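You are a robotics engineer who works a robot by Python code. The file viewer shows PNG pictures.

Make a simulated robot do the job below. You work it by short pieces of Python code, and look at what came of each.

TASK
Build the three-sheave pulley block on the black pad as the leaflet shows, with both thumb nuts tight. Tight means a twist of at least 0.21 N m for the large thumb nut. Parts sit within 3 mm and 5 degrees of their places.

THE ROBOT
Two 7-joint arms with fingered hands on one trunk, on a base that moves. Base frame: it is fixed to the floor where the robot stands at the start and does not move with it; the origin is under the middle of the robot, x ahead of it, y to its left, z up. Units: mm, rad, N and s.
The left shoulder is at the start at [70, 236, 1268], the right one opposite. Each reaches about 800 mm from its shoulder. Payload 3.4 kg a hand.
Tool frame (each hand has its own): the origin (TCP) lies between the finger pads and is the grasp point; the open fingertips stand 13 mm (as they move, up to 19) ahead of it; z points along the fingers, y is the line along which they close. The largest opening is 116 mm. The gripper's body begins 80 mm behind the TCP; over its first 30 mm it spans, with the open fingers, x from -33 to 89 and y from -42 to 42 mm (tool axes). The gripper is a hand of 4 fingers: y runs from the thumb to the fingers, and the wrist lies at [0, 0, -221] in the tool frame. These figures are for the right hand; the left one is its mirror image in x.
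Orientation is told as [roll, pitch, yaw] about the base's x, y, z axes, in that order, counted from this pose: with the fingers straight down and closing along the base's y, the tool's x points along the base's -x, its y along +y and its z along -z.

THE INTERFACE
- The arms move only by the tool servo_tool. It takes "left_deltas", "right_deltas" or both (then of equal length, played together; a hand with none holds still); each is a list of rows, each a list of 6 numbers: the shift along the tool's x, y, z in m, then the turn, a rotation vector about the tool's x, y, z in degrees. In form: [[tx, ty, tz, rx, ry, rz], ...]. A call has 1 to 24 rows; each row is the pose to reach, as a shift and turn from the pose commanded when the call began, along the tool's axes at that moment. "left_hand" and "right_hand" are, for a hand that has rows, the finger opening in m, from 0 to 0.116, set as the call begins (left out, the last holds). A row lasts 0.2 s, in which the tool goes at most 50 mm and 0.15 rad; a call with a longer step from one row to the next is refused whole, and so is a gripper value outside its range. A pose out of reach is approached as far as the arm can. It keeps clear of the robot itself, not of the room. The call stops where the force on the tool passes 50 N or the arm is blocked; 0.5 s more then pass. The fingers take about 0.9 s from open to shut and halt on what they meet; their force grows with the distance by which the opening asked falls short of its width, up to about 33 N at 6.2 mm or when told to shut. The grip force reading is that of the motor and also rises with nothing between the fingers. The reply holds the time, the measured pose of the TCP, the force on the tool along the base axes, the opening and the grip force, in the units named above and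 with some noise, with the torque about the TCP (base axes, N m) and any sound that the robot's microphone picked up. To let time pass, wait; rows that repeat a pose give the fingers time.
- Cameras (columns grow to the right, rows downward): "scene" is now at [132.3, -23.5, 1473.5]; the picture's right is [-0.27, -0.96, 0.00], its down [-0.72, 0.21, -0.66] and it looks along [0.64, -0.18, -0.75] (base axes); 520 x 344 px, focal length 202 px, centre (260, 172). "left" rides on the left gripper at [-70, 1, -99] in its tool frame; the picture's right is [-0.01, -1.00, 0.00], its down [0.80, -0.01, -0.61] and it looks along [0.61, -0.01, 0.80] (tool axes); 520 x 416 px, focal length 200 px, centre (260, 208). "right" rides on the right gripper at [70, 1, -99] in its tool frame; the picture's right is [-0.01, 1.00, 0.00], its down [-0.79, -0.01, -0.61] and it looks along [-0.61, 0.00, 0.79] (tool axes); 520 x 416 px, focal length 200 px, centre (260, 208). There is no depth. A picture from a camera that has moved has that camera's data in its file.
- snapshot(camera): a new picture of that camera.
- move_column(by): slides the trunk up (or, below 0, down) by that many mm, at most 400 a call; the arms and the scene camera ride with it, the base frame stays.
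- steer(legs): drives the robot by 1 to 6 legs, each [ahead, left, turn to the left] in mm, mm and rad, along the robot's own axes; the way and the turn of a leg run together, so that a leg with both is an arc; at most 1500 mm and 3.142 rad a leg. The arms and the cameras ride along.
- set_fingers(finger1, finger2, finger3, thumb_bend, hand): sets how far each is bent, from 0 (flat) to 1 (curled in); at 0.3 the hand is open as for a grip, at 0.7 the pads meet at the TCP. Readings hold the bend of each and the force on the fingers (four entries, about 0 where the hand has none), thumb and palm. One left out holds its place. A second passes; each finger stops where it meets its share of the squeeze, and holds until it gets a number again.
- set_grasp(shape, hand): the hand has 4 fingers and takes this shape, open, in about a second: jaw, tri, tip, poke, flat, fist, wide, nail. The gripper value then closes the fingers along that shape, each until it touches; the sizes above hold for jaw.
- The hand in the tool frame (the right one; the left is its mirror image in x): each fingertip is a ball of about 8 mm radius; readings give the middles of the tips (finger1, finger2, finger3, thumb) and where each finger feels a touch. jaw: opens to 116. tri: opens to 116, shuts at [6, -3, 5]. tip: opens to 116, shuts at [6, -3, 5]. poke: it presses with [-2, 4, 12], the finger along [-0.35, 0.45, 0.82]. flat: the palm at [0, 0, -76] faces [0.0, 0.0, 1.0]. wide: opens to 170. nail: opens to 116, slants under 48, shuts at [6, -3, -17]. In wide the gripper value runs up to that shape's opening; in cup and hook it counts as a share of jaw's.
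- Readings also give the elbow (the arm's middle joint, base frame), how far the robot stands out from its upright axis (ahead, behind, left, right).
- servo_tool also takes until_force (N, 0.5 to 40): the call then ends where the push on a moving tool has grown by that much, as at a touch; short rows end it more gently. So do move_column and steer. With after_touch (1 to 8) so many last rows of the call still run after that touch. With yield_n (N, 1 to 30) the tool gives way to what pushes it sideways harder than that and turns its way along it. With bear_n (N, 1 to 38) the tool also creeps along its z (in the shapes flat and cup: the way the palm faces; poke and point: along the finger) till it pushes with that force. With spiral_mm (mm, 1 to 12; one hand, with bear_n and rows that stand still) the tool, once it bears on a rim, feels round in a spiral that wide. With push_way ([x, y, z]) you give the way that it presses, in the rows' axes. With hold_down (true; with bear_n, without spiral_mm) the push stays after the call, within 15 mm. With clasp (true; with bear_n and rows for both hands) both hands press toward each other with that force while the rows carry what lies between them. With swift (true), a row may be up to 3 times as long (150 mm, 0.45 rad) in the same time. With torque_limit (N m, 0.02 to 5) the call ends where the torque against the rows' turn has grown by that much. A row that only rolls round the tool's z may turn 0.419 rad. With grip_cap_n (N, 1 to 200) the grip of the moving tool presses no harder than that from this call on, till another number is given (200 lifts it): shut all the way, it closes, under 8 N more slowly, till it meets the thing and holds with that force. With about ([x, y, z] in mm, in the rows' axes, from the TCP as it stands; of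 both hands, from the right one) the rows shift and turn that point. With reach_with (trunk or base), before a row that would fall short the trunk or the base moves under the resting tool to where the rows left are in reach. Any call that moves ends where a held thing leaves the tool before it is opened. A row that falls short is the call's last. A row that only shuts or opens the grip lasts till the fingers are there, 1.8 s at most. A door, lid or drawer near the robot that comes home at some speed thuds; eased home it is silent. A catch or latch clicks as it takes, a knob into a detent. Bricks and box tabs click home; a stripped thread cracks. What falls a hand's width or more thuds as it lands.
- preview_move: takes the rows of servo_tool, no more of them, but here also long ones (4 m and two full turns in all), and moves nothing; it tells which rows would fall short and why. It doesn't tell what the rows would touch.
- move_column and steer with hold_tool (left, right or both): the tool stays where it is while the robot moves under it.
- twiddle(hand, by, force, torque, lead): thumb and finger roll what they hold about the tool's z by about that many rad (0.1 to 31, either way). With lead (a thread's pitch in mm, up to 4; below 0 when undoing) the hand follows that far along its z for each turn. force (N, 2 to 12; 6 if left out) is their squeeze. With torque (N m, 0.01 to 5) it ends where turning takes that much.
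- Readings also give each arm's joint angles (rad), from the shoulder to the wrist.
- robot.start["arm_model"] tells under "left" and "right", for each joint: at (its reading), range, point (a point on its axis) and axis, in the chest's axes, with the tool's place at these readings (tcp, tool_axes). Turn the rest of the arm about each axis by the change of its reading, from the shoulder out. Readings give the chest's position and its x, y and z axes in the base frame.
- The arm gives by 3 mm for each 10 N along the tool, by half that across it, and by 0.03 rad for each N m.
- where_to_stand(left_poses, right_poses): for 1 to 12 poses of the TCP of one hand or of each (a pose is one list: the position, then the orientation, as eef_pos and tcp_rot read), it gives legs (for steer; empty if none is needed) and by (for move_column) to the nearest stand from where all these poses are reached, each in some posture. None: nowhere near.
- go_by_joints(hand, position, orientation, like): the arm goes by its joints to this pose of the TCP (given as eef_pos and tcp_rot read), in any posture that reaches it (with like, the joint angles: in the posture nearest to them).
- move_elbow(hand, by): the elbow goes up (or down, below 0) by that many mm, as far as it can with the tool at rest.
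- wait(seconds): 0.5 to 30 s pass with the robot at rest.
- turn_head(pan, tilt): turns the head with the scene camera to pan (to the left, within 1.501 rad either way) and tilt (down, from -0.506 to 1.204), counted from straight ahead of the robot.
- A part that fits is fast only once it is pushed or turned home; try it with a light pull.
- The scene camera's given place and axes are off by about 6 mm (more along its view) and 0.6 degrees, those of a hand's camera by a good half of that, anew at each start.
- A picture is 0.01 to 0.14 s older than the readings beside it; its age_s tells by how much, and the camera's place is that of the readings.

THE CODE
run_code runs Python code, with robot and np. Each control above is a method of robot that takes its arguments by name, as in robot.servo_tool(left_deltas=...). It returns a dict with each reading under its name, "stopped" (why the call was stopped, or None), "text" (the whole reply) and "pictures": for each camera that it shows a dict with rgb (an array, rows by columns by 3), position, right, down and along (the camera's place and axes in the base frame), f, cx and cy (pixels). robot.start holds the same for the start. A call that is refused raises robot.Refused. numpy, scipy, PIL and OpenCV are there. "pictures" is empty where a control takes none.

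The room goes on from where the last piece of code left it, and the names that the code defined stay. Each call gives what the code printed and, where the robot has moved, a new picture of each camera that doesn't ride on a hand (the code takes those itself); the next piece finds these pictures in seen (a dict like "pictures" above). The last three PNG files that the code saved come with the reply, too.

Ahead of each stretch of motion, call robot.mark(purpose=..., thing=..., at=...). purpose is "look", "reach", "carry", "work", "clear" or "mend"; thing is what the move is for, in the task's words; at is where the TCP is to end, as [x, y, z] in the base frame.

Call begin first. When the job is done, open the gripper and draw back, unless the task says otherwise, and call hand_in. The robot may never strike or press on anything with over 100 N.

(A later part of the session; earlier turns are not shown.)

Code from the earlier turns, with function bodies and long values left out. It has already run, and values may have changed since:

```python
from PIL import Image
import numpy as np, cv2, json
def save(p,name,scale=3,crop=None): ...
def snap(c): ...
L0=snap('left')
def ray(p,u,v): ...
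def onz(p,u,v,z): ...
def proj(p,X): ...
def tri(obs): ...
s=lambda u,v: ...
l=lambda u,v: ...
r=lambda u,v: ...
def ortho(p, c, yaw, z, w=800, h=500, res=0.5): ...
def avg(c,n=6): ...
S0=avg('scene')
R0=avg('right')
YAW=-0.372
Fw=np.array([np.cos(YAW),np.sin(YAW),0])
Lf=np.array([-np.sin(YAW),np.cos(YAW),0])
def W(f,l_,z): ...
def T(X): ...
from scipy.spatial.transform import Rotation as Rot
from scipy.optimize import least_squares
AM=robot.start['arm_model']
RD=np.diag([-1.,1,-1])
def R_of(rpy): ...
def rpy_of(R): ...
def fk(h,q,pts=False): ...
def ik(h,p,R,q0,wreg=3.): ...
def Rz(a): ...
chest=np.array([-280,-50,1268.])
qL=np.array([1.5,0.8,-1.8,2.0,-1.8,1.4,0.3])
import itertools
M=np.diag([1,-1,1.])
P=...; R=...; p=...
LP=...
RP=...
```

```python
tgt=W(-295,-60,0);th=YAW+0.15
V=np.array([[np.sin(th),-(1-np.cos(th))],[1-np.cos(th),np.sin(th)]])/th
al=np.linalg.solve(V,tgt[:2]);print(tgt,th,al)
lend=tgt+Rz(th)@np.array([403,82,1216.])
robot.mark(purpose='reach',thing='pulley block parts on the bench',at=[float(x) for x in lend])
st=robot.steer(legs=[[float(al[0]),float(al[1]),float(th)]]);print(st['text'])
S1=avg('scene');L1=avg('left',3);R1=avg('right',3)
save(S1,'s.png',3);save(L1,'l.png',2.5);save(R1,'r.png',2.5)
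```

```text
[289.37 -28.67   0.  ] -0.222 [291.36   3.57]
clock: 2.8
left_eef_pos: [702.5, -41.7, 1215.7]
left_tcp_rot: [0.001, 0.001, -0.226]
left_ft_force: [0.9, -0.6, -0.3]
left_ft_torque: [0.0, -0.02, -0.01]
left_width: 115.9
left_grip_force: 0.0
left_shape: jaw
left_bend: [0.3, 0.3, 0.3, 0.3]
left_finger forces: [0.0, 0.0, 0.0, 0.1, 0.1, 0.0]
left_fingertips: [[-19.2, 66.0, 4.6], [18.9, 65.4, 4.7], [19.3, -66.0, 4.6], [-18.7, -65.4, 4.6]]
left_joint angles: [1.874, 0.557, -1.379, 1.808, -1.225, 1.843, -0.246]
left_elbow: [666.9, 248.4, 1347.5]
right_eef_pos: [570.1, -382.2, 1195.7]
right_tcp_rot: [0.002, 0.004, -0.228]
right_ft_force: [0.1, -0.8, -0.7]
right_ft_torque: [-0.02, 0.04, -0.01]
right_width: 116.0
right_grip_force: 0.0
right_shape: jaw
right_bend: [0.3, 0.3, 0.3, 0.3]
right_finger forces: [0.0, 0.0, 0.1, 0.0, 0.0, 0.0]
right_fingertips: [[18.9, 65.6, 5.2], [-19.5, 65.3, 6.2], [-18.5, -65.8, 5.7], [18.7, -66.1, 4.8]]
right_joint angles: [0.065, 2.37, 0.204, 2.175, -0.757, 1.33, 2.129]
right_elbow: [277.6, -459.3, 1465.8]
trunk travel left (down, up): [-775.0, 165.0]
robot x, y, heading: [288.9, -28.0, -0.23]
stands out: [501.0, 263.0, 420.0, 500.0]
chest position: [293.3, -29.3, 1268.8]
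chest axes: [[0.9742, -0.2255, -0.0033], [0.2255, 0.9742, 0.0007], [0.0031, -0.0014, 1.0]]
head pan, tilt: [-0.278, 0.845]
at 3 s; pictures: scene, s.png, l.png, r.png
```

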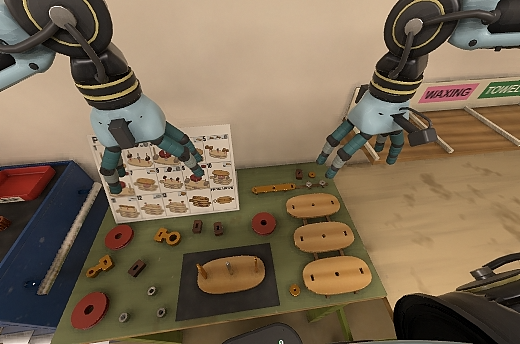

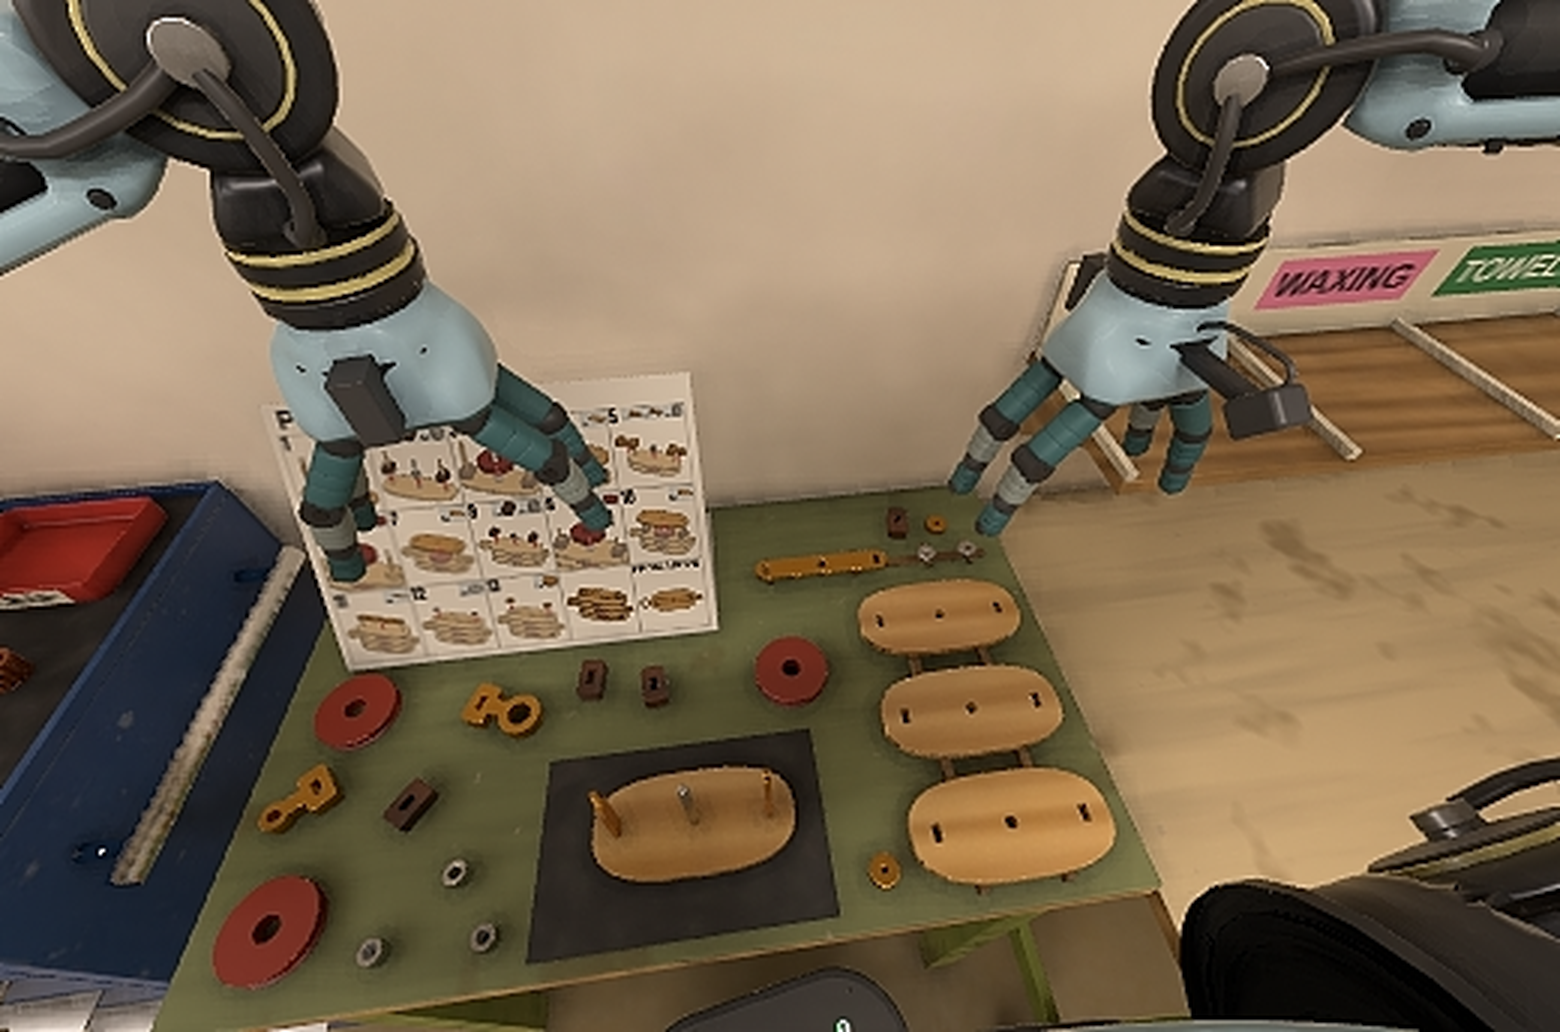

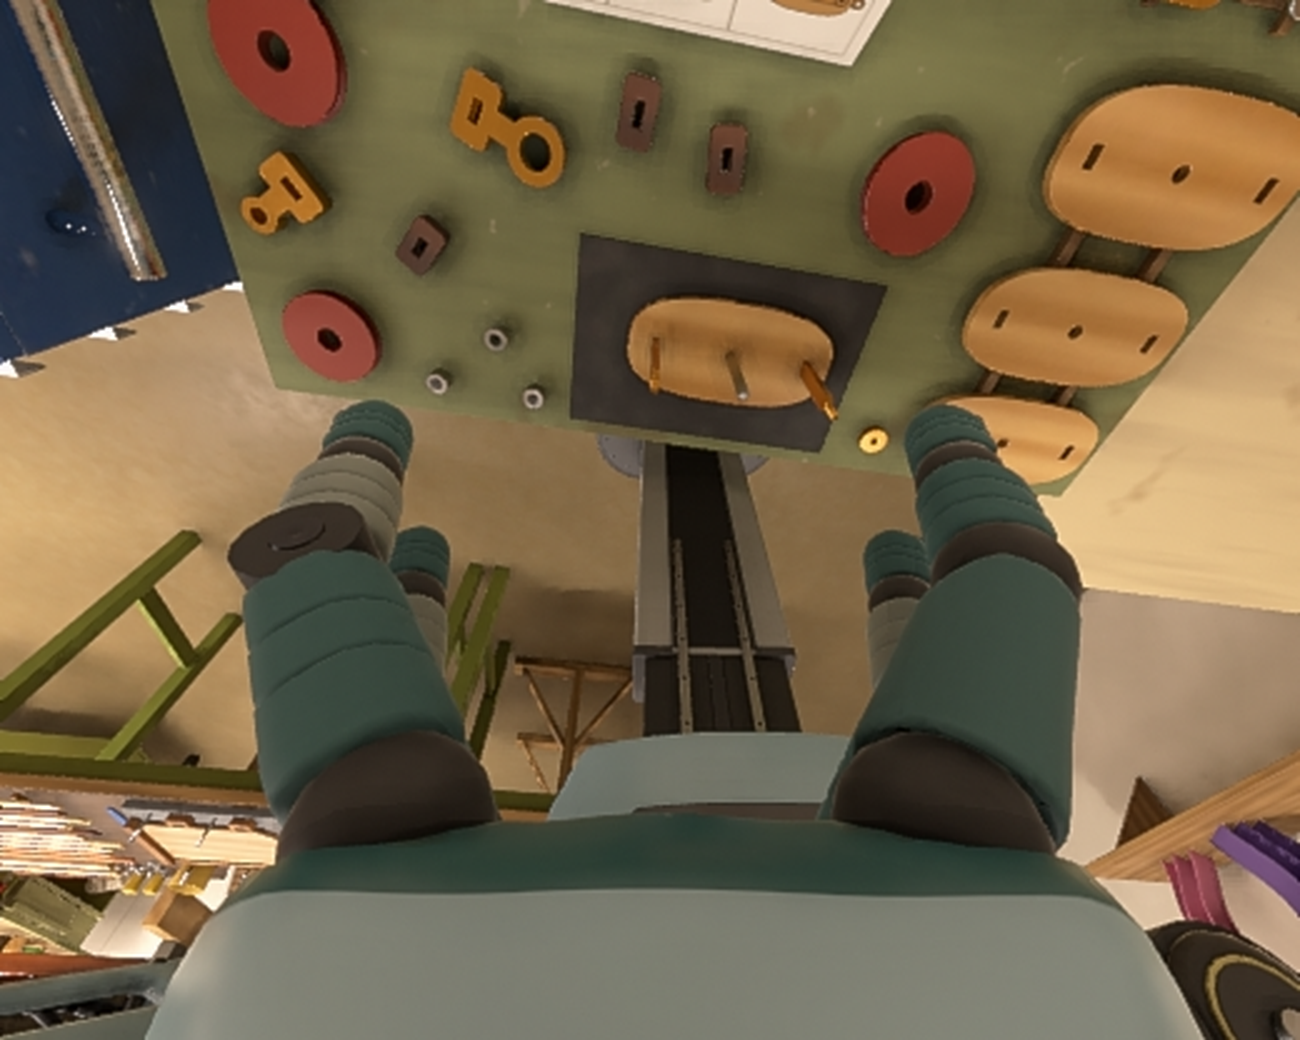

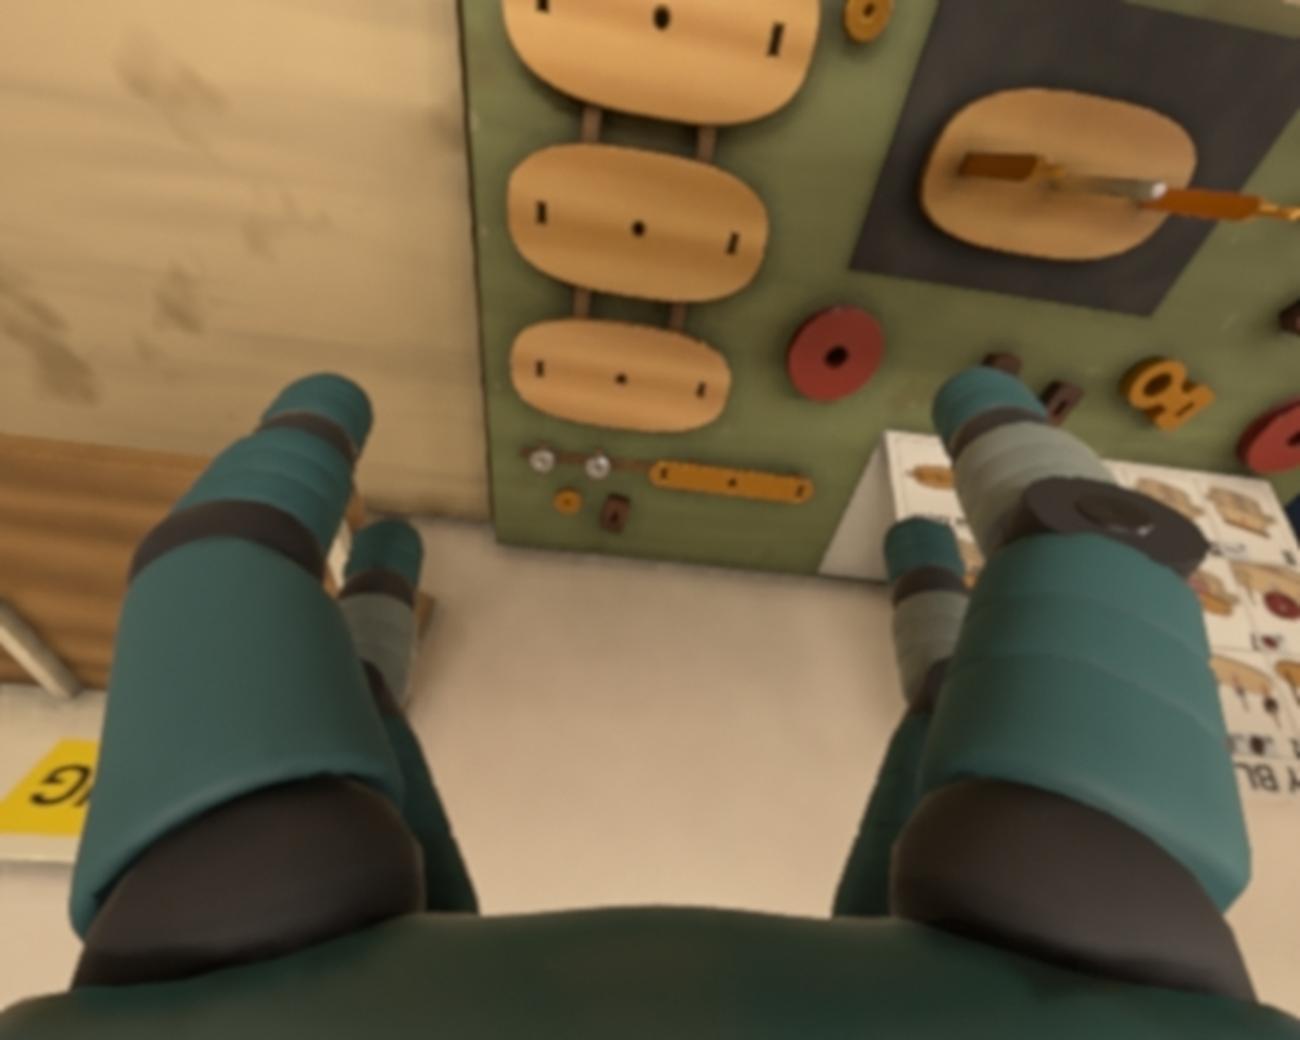

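```python
r_=robot.snapshot(camera='left');print(r_.keys())
def state(n=4):
    out={}
    rs=[robot.snapshot(camera='left') for i in range(n)]
    return rs
ps=[snap('left') for i in range(8)]
print(np.array([p['position'] for p in ps]),np.array([p['along'] for p in ps]).round(4).tolist())
RT=Rz(YAW)
def Rtool(yaw=0,pitch=0,roll=0):
    # table-frame yaw; pitch>0 tips the fingers toward the camera side of the left hand at yaw 0 (away from robot)
    return RT@Rz(np.radians(yaw))@Rot.from_euler('y',-np.radians(pitch)).as_matrix()@Rot.from_euler('x',np.radians(roll)).as_matrix()@RD
# camera in tool frame, from the start readings
CAMT={}
for h in('left','right'):
    p=robot.start['pictures'].get(h) or dict(left=L0,right=R0)[h]
    R=R_of(robot.start[h+'_tcp_rot']);t=np.array(robot.start[h+'_eef_pos'])
    print(h,R.T@(p['position']-t),(R.T@p['right']).round(4).tolist(),(R.T@p['down']).round(4).tolist(),(R.T@p['along']).round(4).tolist())
    CAMT[h]=(R.T@(p['position']-t),R.T@p['right'],R.T@p['down'],R.T@p['along'])
def camat(h,t,R):
    c=CAMT[h];return dict(position=t+R@c[0],right=R@c[1],down=R@c[2],along=R@c[3],f=200.2,cx=260.,cy=208.)
s1=lambda u,v:(S1,u/3,v/3)
print('BR',T(tri([s(745,465),s1(718,629)])[0]),'TR',T(tri([s(760,105),s1(689,374)])[0]),'TL',T(tri([s(266,86),s1(262,405)])[0]),'BL',T(onz(*s1(349,671),852)))
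print('wall',T(onz(*s1(712,508),850)),T(onz(*s1(975,486),850)))
```

```text
dict_keys(['stopped', 'text', 'taken', 'pictures'])
[[ 770.8  -55.6 1314.4]
 [ 770.8  -55.6 1314.4]
 [ 770.8  -55.6 1314.4]
 [ 770.8  -55.6 1314.4]
 [ 770.8  -55.6 1314.4]
 [ 770.8  -55.6 1314.4]
 [ 770.8  -55.6 1314.4]
 [ 770.8  -55.6 1314.4]] [[-0.5947, 0.1333, -0.7929], [-0.5947, 0.1333, -0.7929], [-0.5947, 0.1333, -0.7929], [-0.5947, 0.1333, -0.7929], [-0.5947, 0.1333, -0.7929], [-0.5947, 0.1333, -0.7929], [-0.5947, 0.1333, -0.7929], [-0.5947, 0.1333, -0.7929]]
left [-72.2   -0.07 -99.97] [-0.0081, -1.0, -0.0008] [0.7949, -0.0059, -0.6068] [0.6068, -0.0055, 0.7948]
right [  71.5    -1.03 -100.33] [-0.0097, 1.0, -0.0009] [-0.7954, -0.0083, -0.606] [-0.606, -0.0052, 0.7954]
BR [223.51 -43.54 845.2 ] TR [ 363.39  -43.28 1108.  ] TL [ 380.1   375.54 1099.1 ] BL [220.19 368.88 852.  ]
wall [413.45 -46.66 850.  ] [ 405.83 -422.68  850.  ]
at 3 s; pictures: none, as the robot has not moved
```

```python
np.set_printoptions(precision=3,suppress=True,linewidth=170)
for i in range(4):
    st=robot.wait(seconds=0.5)
    p=snap('left');R=R_of(st['left_tcp_rot']);t=np.array(st['left_eef_pos'])
    print(st['left_eef_pos'],st['left_tcp_rot'],p['position'],p['along'].tolist(),R.T@(p['position']-t),st['chest position'],st['left_ft_force'],st['left_joint angles'])
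```

```text
[700.8, -40.1, 1216.5] [0.001, -0.001, -0.226] [ 771.3  -57.1 1315.3] [-0.5932, 0.1316, -0.7943] [-72.615  -0.671 -98.728] [292.1, -31.3, 1267.8] [-0.6, 0.1, -1.1] [1.874, 0.559, -1.379, 1.81, -1.225, 1.843, -0.246]
[700.3, -40.0, 1216.7] [0.001, -0.001, -0.226] [ 770.8  -57.  1315.5] [-0.5928, 0.1317, -0.7946] [-72.615  -0.671 -98.728] [291.8, -31.2, 1267.8] [-0.1, -0.7, 0.7] [1.874, 0.559, -1.379, 1.81, -1.225, 1.843, -0.244]
[700.3, -40.1, 1216.6] [0.001, -0.001, -0.226] [ 770.8  -57.1 1315.5] [-0.593, 0.1317, -0.7944] [-72.615  -0.671 -98.828] [292.0, -31.2, 1267.8] [0.7, 0.3, -0.6] [1.874, 0.559, -1.379, 1.81, -1.225, 1.843, -0.244]
[700.5, -40.1, 1216.6] [0.001, -0.001, -0.226] [ 771.   -57.1 1315.4] [-0.593, 0.1317, -0.7944] [-72.615  -0.671 -98.728] [292.0, -31.2, 1267.8] [0.0, 1.2, 0.2] [1.874, 0.559, -1.379, 1.81, -1.225, 1.843, -0.244]
at 5 s; pictures: scene
```

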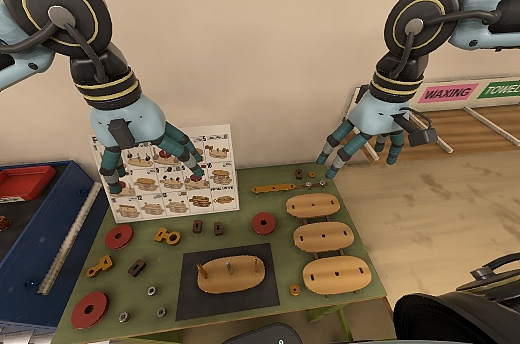

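```python
from scipy.interpolate import CubicSpline, PchipInterpolator
from scipy.spatial.transform import Slerp
ST=st
CAMT['left']=(np.array([-70.,1,-99]),)+CAMT['left'][1:]
CAMT['right']=(np.array([70.,1,-99]),)+CAMT['right'][1:]
def meas(h,st=None):
    st=st or ST; return np.array(st[h+'_eef_pos'],float),R_of(st[h+'_tcp_rot'])
def frompic(h,p):
    c=CAMT[h];A=np.array([p['right'],p['down'],p['along']]).T;B=np.array(c[1:]).T
    R=Rot.from_matrix(A@np.linalg.inv(B)).as_matrix()
    return p['position']-R@c[0],R
CMD={}
for h in('left','right'):
    t,R=meas(h);t2,R2=frompic(h,snap(h));CMD[h]=((t+t2)/2,R);print(h,t,t2)
def path(t0,R0,wps,n=None,vmax=40.,wmax=0.125):
    # wps: list of (position, R); smooth path through them, eased at both ends
    P=[t0]+[np.asarray(w[0],float) for w in wps];Rs=[R0]+[w[1] for w in wps]
    seg=[max(np.linalg.norm(P[i+1]-P[i])/vmax,Rot.from_matrix(Rs[i].T@Rs[i+1]).magnitude()/wmax,1e-3) for i in range(len(wps))]
    u=np.r_[0,np.cumsum(seg)]
    PT=np.array([T(p) for p in P]);sp=PchipInterpolator(u,PT) if len(P)>2 else (lambda x:PT[0]+(PT[1]-PT[0])*np.asarray(x)[:,None]/u[-1])
    sl=Slerp(u,Rot.from_matrix(np.array(Rs)))
    n=n or max(2,int(np.ceil(u[-1]))+2)
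    while True:
        w=np.ones(n)
        if n>=4: w[0]=w[-1]=0.45
        if n>=8: w[1]=w[-2]=0.85;w[0]=w[-1]=0.4
        x=np.clip(np.cumsum(w)/w.sum()*u[-1],0,u[-1])
        ps=[W(*q) for q in sp(x)];rs=list(sl(x).as_matrix())
        a=[t0]+ps;b=[R0]+rs
        if max(np.linalg.norm(a[i+1]-a[i]) for i in range(n))<49 and max(Rot.from_matrix(b[i].T@b[i+1]).magnitude() for i in range(n))<0.147: break
        n+=1
    return list(zip(ps,rs))
def torows(h,poses):
    t0,R0=CMD[h]
    return [[float(x) for x in np.r_[R0.T@(p-t0)/1000,np.degrees(Rot.from_matrix(R0.T@R).as_rotvec())]] for p,R in poses]
LOG=[]
def tyaw(R):
    e=Rot.from_matrix(RT.T@R@RD).as_euler('xyz',degrees=True);return e
def report(h):
    t,R=meas(h);c,Rc=CMD[h]
    print(h,'T',T(t).round(1),'rpy',tyaw(R).round(1),'meas-cmd',(T(t)-T(c)).round(1),'F',(RT.T@np.array(ST[h+'_ft_force'])).round(1),'w',ST[h+'_width'],'grip',ST[h+'_grip_force'],'q',np.round(ST[h+'_joint angles'],2),'stop:',ST['stopped'],'t',ST['clock'])
def run(plans,opening=None,quiet=False,**kw):
    # plans: {hand:[(pos,R),...]} already sampled
    global ST
    n=max(len(v) for v in plans.values())
    plans={h:list(v)+[v[-1]]*(n-len(v)) for h,v in plans.items()}
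    k=0
    while k<n:
        m=min(24,n-k) if n-k<=24 or n-k>=30 else (n-k)//2
        a=dict(kw)
        for h,v in plans.items():
            a[h+'_deltas']=torows(h,v[k:k+m])
            if opening and h in opening and k==0: a[h+'_hand']=opening[h]/1000.
        ST=robot.servo_tool(**a)
        for h,v in plans.items():
            if ST['stopped'] or 'bear_n' in kw or 'yield_n' in kw: CMD[h]=meas(h)
            else: CMD[h]=v[k+m-1];LOG.append((h,T(CMD[h][0]),T(meas(h)[0])))
        k+=m
        if ST['stopped']: break
    if not quiet:
        for h in plans: report(h)
        extra=[x for x in ST['text'].split('\n') if not any(x.startswith(y) for y in('left_','right_','clock','trunk','robot x','stands','chest','head'))]
        if extra: print(extra)
    return ST
def go(h,wps,opening=None,n=None,vmax=40.,**kw):
    return run({h:path(*CMD[h],wps,n,vmax)},None if opening is None else {h:opening},**kw)
def prev(h,wps):
    ps=path(*CMD[h],wps)
    if len(ps)>24: ps=[ps[int(i)] for i in np.linspace(0,len(ps)-1,24).round()]
    r=robot.preview_move(**{h+'_deltas':torows(h,ps)});print(r['text']);return r
def mark(purpose,thing,at): robot.mark(purpose=purpose,thing=thing,at=[round(float(x),1) for x in at])
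LEAF=np.array([W(221,369,850),W(221,-43,850),W(368,-43,1106),W(368,372,1106)])
def leafpt(a,b): return LEAF[0]+a*(LEAF[1]-LEAF[0])+b*(LEAF[3]-LEAF[0])
im=L1['rgb'].copy();tiles=[]
for (F,z,pitch) in [(200,1100,70),(230,1100,70),(200,1080,75),(230,1060,60)]:
    c=camat('left',W(F,160,z),Rtool(0,pitch));o=im.copy()
    for a in np.linspace(.02,.98,6):
        uv=proj(c,np.array([leafpt(a,.02),leafpt(a,.85)]));cv2.line(o,tuple(uv[0].astype(int).tolist()),tuple(uv[1].astype(int).tolist()),(255,255,0))
    for b in np.linspace(.02,.85,4):
        uv=proj(c,np.array([leafpt(.02,b),leafpt(.98,b)]));cv2.line(o,tuple(uv[0].astype(int).tolist()),tuple(uv[1].astype(int).tolist()),(255,255,0))
    tiles.append(o)
Image.fromarray(np.vstack([np.hstack(tiles[:2]),np.hstack(tiles[2:])])).save('s.png')
prev('left',[(W(215,160,1080),Rtool(0,70))]);
```

```text
left [ 700.5  -40.1 1216.6] [ 702.509  -42.247 1216.453]
right [ 569.1 -382.4 1195. ] [ 568.194 -381.845 1196.223]
left hand would fall short: row 11, 12 (row 11: joint 5 at its end (1 is at the shoulder); short by 15.0 mm and 0.087 rad; another posture of the arm reaches the last pose; with reach_with the robot looks for a place from which the rows are in reach)
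left fingertips at the last pose, as now bent (base frame): [[877.0, 50.0, 1095.0], [865.0, 55.0, 1060.0], [817.0, -68.0, 1060.0], [829.0, -73.0, 1096.0]]
at 5 s; pictures: scene, s.png
```

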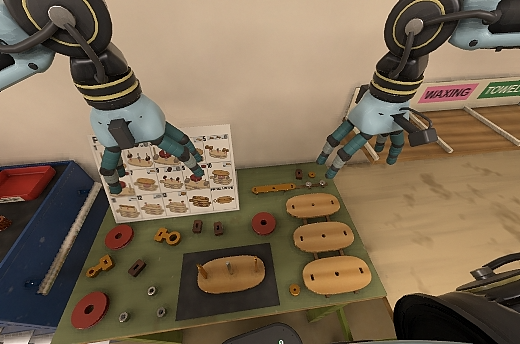

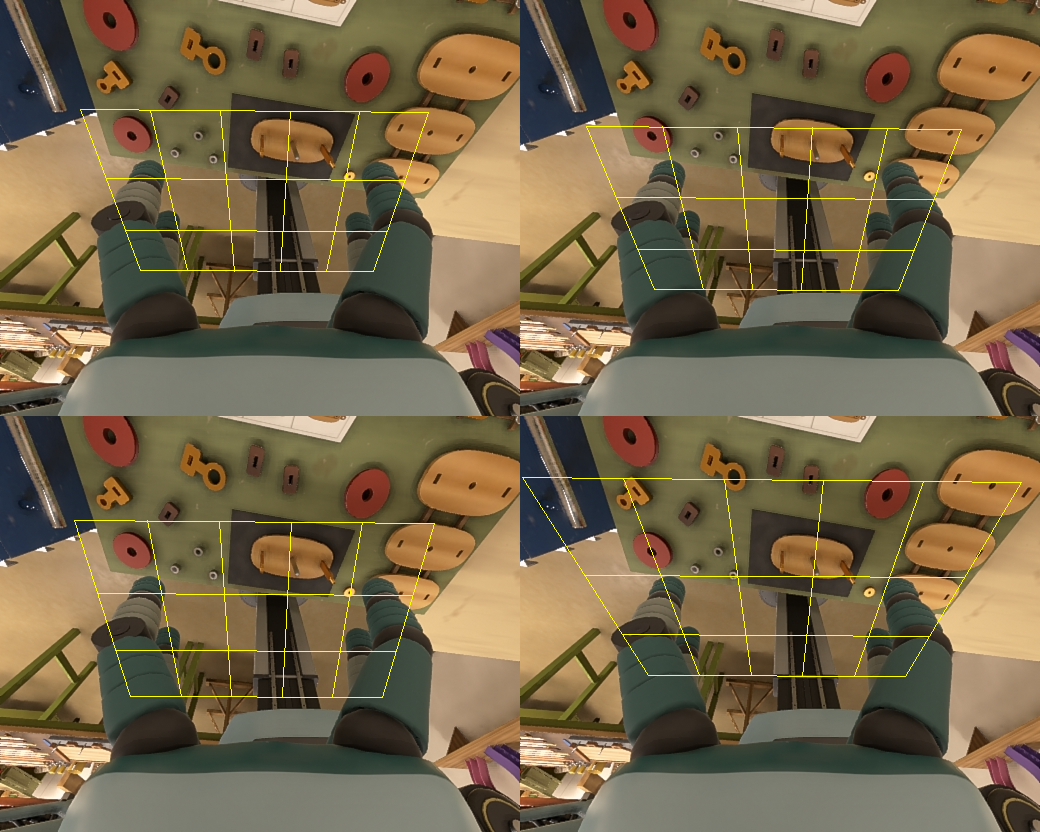

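```python
tiles=[]
for (F,z,pitch) in [(190,1020,60),(200,1040,55),(210,1060,50),(215,1030,58)]:
    c=camat('left',W(F,160,z),Rtool(0,pitch));o=im.copy()
    for a in np.linspace(.02,.98,6):
        uv=proj(c,np.array([leafpt(a,.02),leafpt(a,.85)]));cv2.line(o,tuple(uv[0].astype(int).tolist()),tuple(uv[1].astype(int).tolist()),(255,255,0))
    for b in np.linspace(.02,.85,4):
        uv=proj(c,np.array([leafpt(.02,b),leafpt(.98,b)]));cv2.line(o,tuple(uv[0].astype(int).tolist()),tuple(uv[1].astype(int).tolist()),(255,255,0))
    tiles.append(o)
    print(F,z,pitch);prev('left',[(W(F,160,z),Rtool(0,pitch))])
Image.fromarray(np.vstack([np.hstack(tiles[:2]),np.hstack(tiles[2:])])).save('s.png')
```

```text
190 1020 60
left hand would fall short: row 10, 11 (row 10: joint 5 at its end (1 is at the shoulder); short by 9.0 mm and 0.035 rad; another posture of the arm reaches the last pose; with reach_with the robot looks for a place from which the rows are in reach)
left fingertips at the last pose, as now bent (base frame): [[856.0, 58.0, 1033.0], [838.0, 65.0, 1000.0], [790.0, -58.0, 1001.0], [808.0, -65.0, 1033.0]]
200 1040 55
every row is in reach
left fingertips at the last pose, as now bent (base frame): [[866.0, 54.0, 1052.0], [846.0, 62.0, 1021.0], [798.0, -61.0, 1021.0], [818.0, -69.0, 1052.0]]
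210 1060 50
every row is in reach
left fingertips at the last pose, as now bent (base frame): [[877.0, 50.0, 1071.0], [854.0, 59.0, 1042.0], [806.0, -64.0, 1042.0], [829.0, -73.0, 1071.0]]
215 1030 58
left hand would fall short: row 11 (row 11: joint 5 at its end (1 is at the shoulder); short by 9.0 mm and 0.035 rad; another posture of the arm reaches the last pose; with reach_with the robot looks for a place from which the rows are in reach)
left fingertips at the last pose, as now bent (base frame): [[880.0, 49.0, 1043.0], [861.0, 56.0, 1011.0], [813.0, -67.0, 1011.0], [832.0, -74.0, 1043.0]]
at 5 s; pictures: scene, s.png
```

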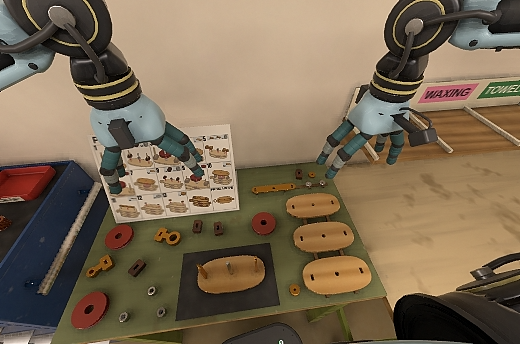

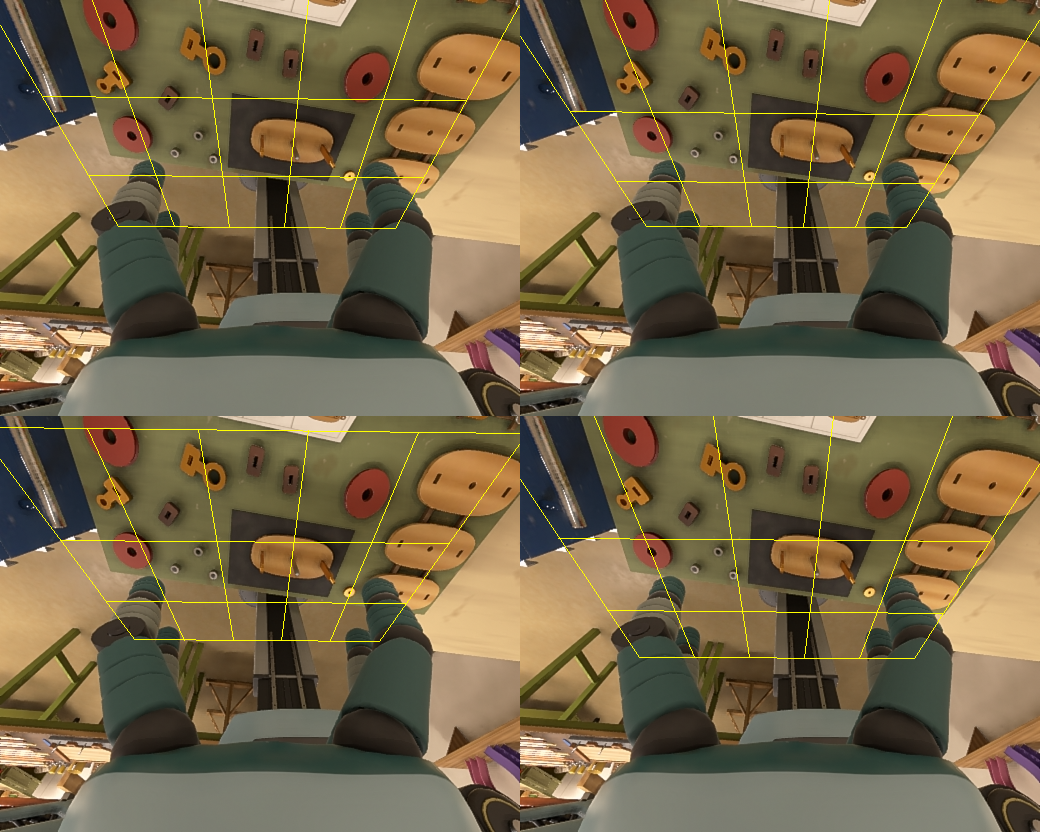

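```python
def rectleaf(p,a0=0,a1=1,b0=0,b1=1,Wd=1500):
    Hd=int(Wd*(b1-b0)*295/((a1-a0)*412))
    a=np.linspace(a0,a1,Wd);b=np.linspace(b1,b0,Hd)
    X=LEAF[0]+a[None,:,None]*(LEAF[1]-LEAF[0])+b[:,None,None]*(LEAF[3]-LEAF[0])
    uv=proj(p,X).astype(np.float32)-0.5
    return Image.fromarray(cv2.remap(np.asarray(p['rgb']).astype(np.uint8),uv[...,0],uv[...,1],cv2.INTER_LANCZOS4))
tg=W(200,160,1065)
mark('look','leaflet',tg)
go('left',[(tg,Rtool(0,52))])
L2=avg('left',6)
save(L2,'l.png',2.8);rectleaf(L2,-.03,1.03,-.03,1).save('r.png')
```

```text
left T [ 199.4  160.2 1064.5] rpy [ -0.3 -51.8   0.1] meas-cmd [-0.6  0.2 -0.5] F [-1.   1.3 -0.2] w 115.9 grip 0.0 q [ 1.55  1.01 -1.79  2.29 -2.66  1.13 -0.12] stop: None t 7.5
["left joints allow a turn about the tool's z of: [3.316, -3.84]"]
at 7 s; pictures: scene, l.png, r.png
```

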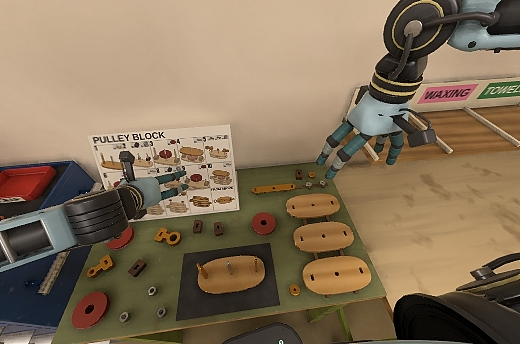

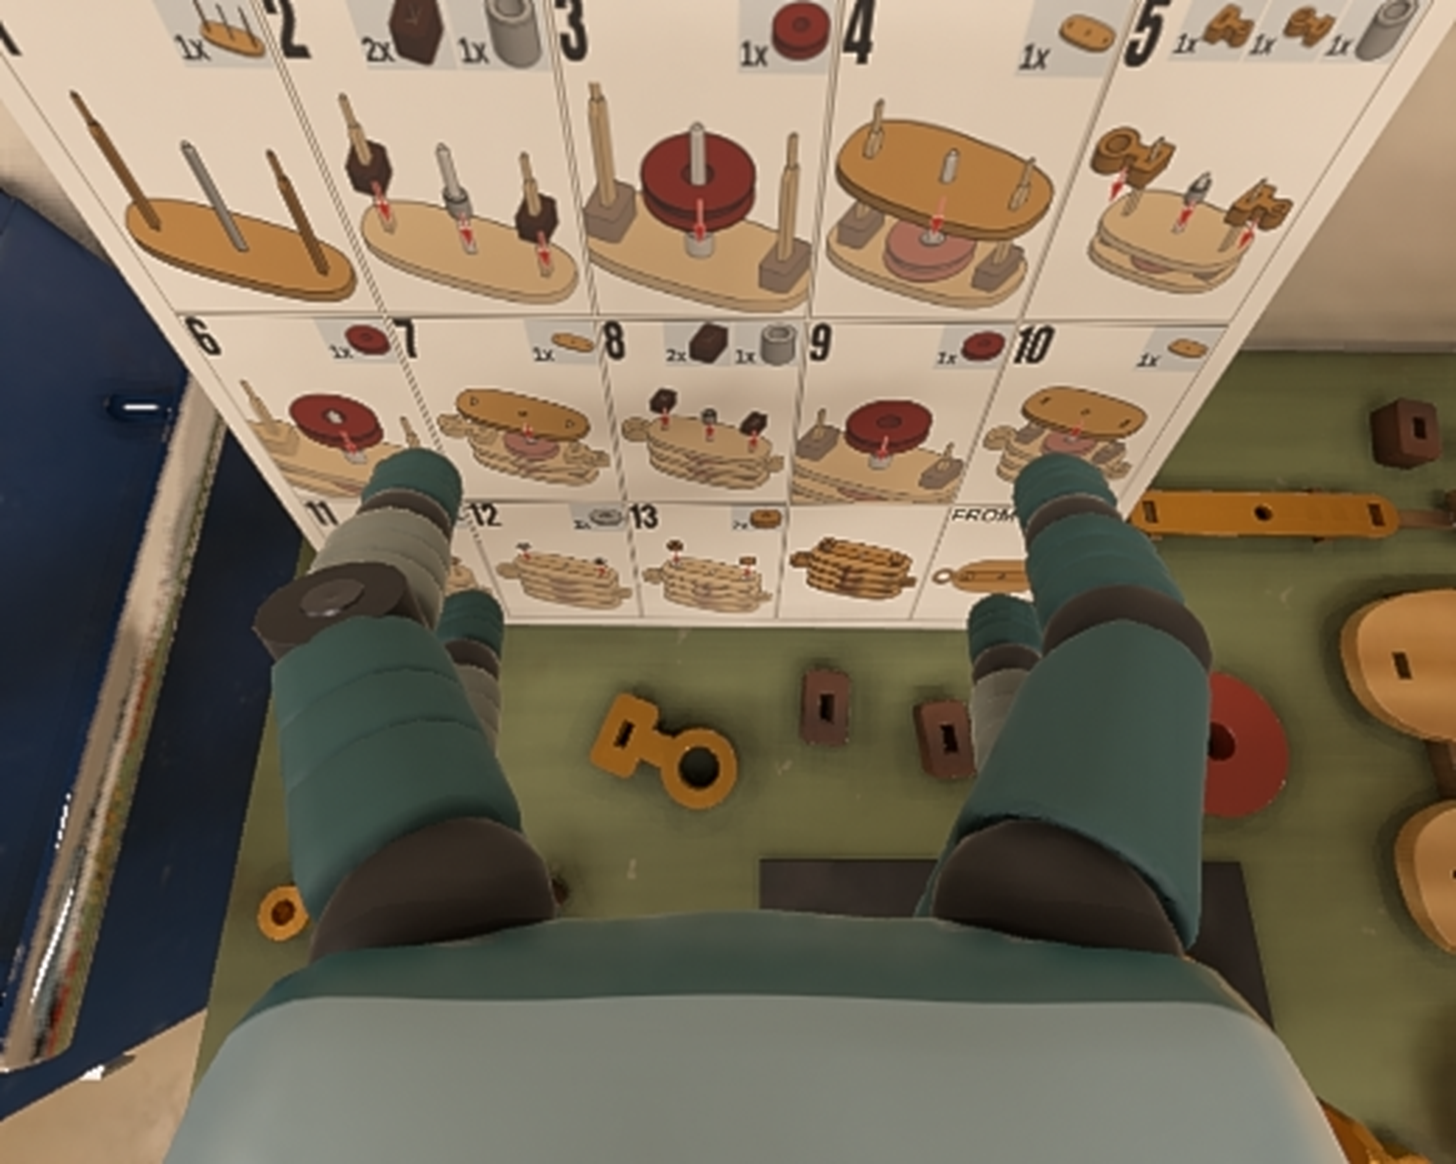

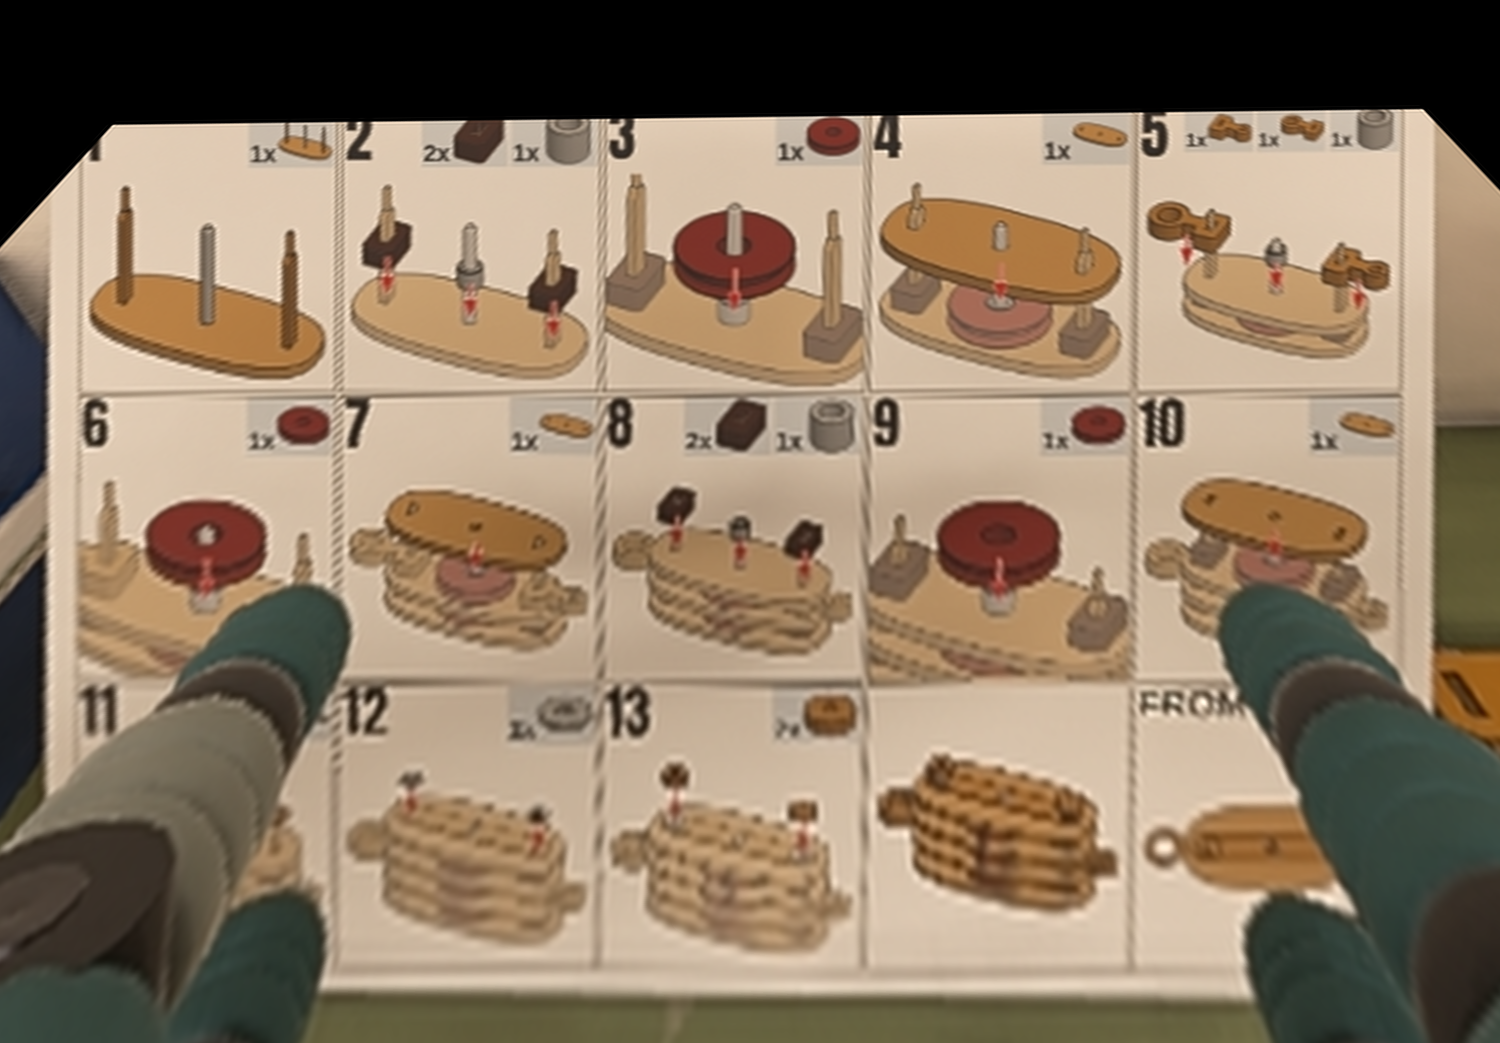

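```python
from PIL import ImageDraw
def topv(p,F,L,z,w=120,h=120,res=0.2,grid=10,lab=True):
    Wd=int(w/res);H=int(h/res)
    a=(np.arange(Wd)+.5-Wd/2)*res;b=-(np.arange(H)+.5-H/2)*res
    X=W(F,L,z)-a[None,:,None]*Lf+b[:,None,None]*Fw
    uv=proj(p,X).astype(np.float32)-0.5
    im=Image.fromarray(cv2.remap(np.asarray(p['rgb']).astype(np.uint8),uv[...,0],uv[...,1],cv2.INTER_CUBIC))
    if grid:
        d=ImageDraw.Draw(im)
        Fs=np.arange(np.ceil((F-h/2)/grid)*grid,F+h/2,grid);Ls=np.arange(np.ceil((L-w/2)/grid)*grid,L+w/2,grid)
        for f in Fs:
            y=H/2-(f-F)/res
            if lab:d.text((2,y-5),'%d'%f,fill=(255,255,0))
            for l_ in Ls:
                x=Wd/2-(l_-L)/res;d.line([x-2,y,x+2,y],fill=(0,255,255));d.line([x,y-2,x,y+2],fill=(0,255,255))
        for l_ in Ls:
            if lab:d.text((Wd/2-(l_-L)/res-8,2),'%d'%l_,fill=(255,255,0))
    return im
def tile(ims,name,cols=None):
    cols=cols or len(ims);w=max(i.width for i in ims);h=max(i.height for i in ims);rows=(len(ims)+cols-1)//cols
    o=Image.new('RGB',(w*cols,h*rows))
    for k,i in enumerate(ims): o.paste(i,(w*(k%cols),h*(k//cols)))
    o.save(name)
def zoom(p,u0,v0,u1,v1,sc=8,grid=10,marks=()):
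    im=Image.fromarray(np.asarray(p['rgb']).astype(np.uint8)[v0:v1,u0:u1]).resize((int((u1-u0)*sc),int((v1-v0)*sc)),Image.BICUBIC)
    d=ImageDraw.Draw(im)
    if grid:
        for u in range(int(np.ceil(u0/grid))*grid,u1,grid):
            d.text(((u-u0)*sc-8,0),str(u),fill=(255,255,0))
            for v in range(int(np.ceil(v0/grid))*grid,v1,grid):
                x=(u-u0)*sc;y=(v-v0)*sc;d.line([x-2,y,x+2,y],fill=(0,255,255));d.line([x,y-2,x,y+2],fill=(0,255,255))
        for v in range(int(np.ceil(v0/grid))*grid,v1,grid): d.text((0,(v-v0)*sc-5),str(v),fill=(255,255,0))
    for m in marks:
        m=np.atleast_2d(m);uv=(proj(p,m)-[u0,v0])*sc
        if len(uv)==1: x,y=uv[0];d.ellipse([x-3,y-3,x+3,y+3],outline=(255,0,255))
        else: d.line([tuple(q) for q in uv],fill=(255,0,255))
    return im
S2=avg('scene',4)
tile([topv(L1,120,110,868,260,160,0.35,20),topv(L2,120,110,868,260,160,0.35,20),topv(S2,120,110,868,260,160,0.35,20),topv(S0,120,110,868,260,160,0.35,20)],'l.png',2)
tile([zoom(L1,240,110,345,175,7),zoom(R1,360,30,520,110,5),zoom(S2,190,245,275,300,8),zoom(S0,212,162,280,205,10)],'r.png',2)
```

```text
at 7 s; pictures: l.png, r.png
```

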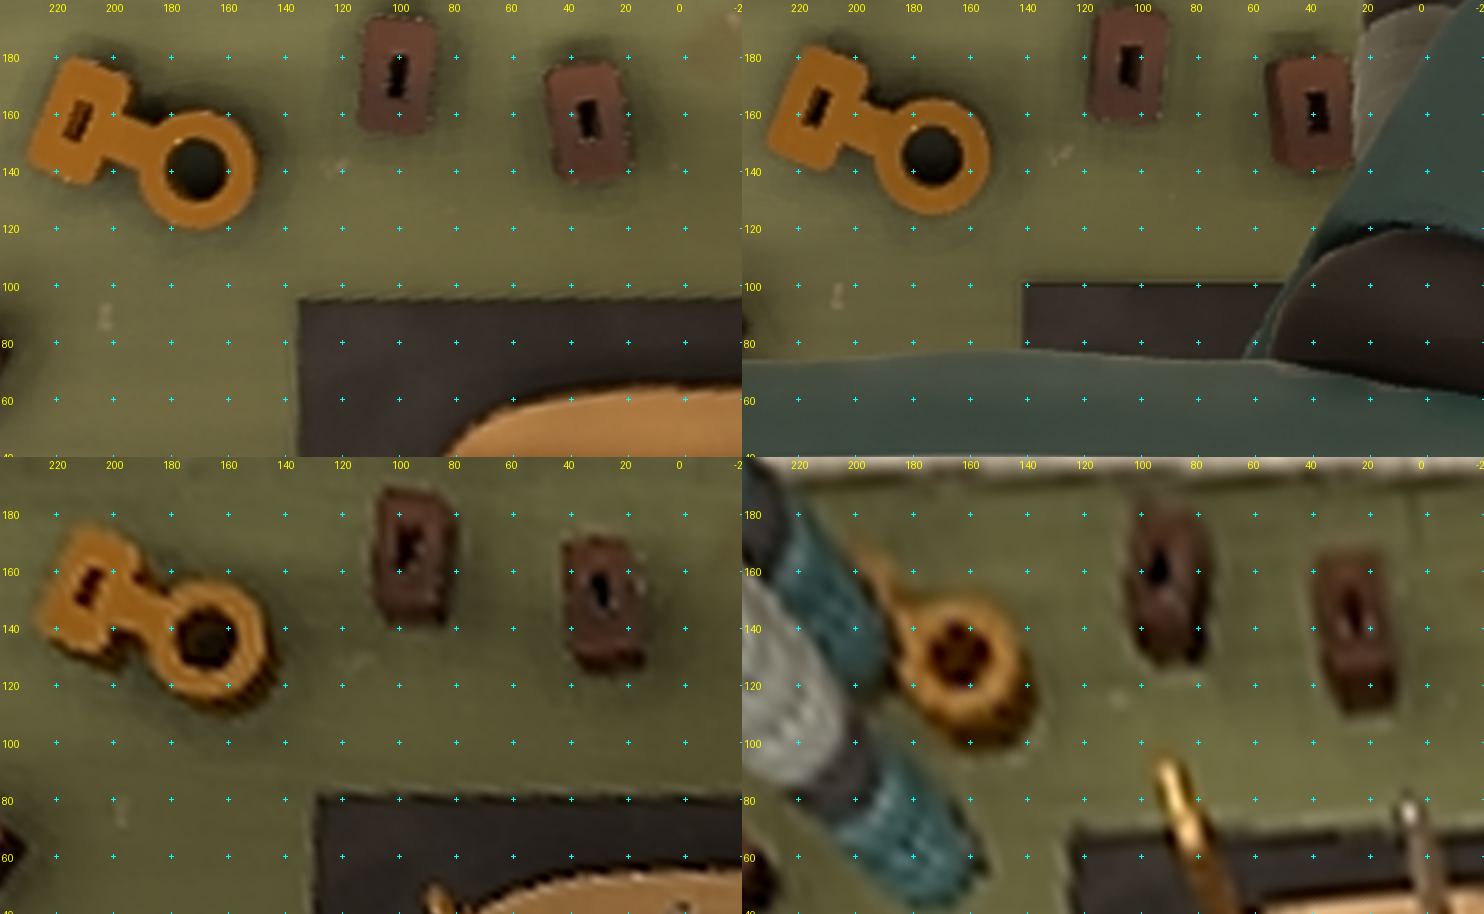

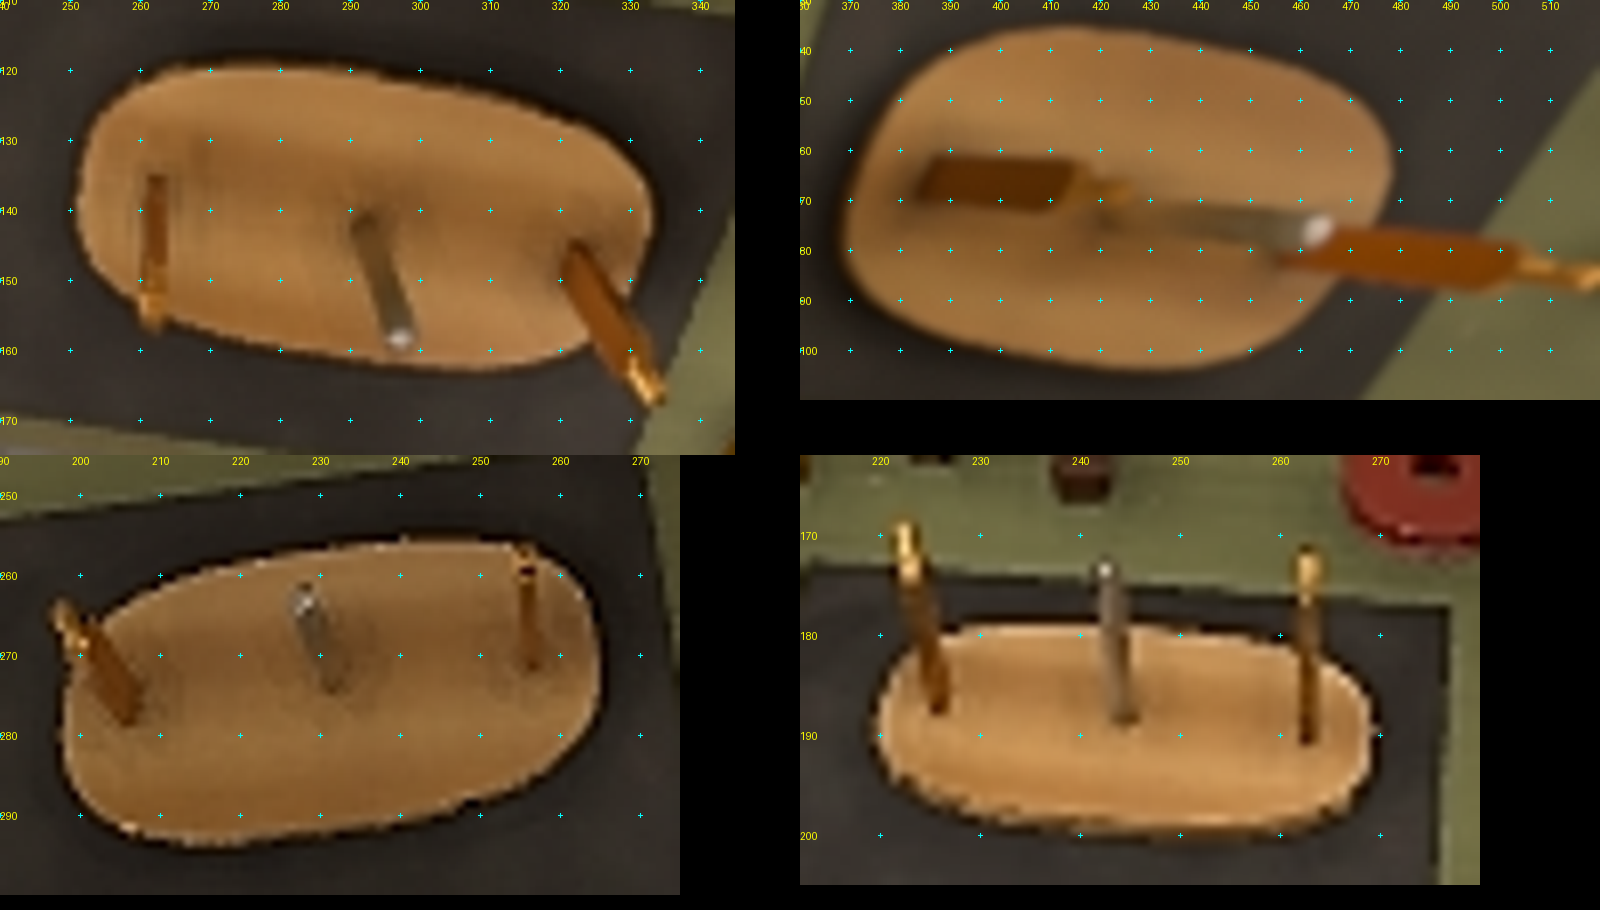

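```python
mark('reach','spacer',W(168,102,868))
ST=robot.set_grasp(shape='tip',hand='left')
print({k:v for k,v in ST.items() if k.startswith('left_') and k.split('_')[1] in('fingertips','bend','width')})
go('left',[(W(185,135,960),Rtool(0,33))],opening=50)
print({k:v for k,v in ST.items() if k.startswith('left_') and k.split('_')[1] in('fingertips','bend','width')})
L3=avg('left',6);S3=avg('scene',3)
save(L3,'l.png',2.8);rectleaf(L3,-.03,1.03,-.03,.5).save('r.png');save(S3,'s.png',6,(60,120,300,300))
```

```text
{'left_width': 115.9, 'left_bend': [0.3, 0.3, 0.3, 0.3], 'left_fingertips': [[-19.2, 66.0, 4.6], [18.9, 65.4, 4.7], [19.3, -66.0, 4.6], [-18.7, -65.4, 4.6]]}
left T [183.1 136.  960.6] rpy [ -0.2 -32.9   0.1] meas-cmd [-1.9  1.   0.6] F [ 0.3  0.  -0.4] w 48.9 grip 0.0 q [ 1.48  0.81 -1.88  2.08 -2.4   1.11 -0.18] stop: None t 10.7
["left joints allow a turn about the tool's z of: [3.316, -3.84]"]
{'left_width': 48.9, 'left_bend': [0.53, 0.53, 0.53, 0.53], 'left_fingertips': [[-18.8, 33.4, 4.9], [18.5, 33.1, 4.9], [18.7, -31.8, 5.0], [-19.3, -32.4, 4.1]]}
at 11 s; pictures: scene, l.png, r.png, s.png
```

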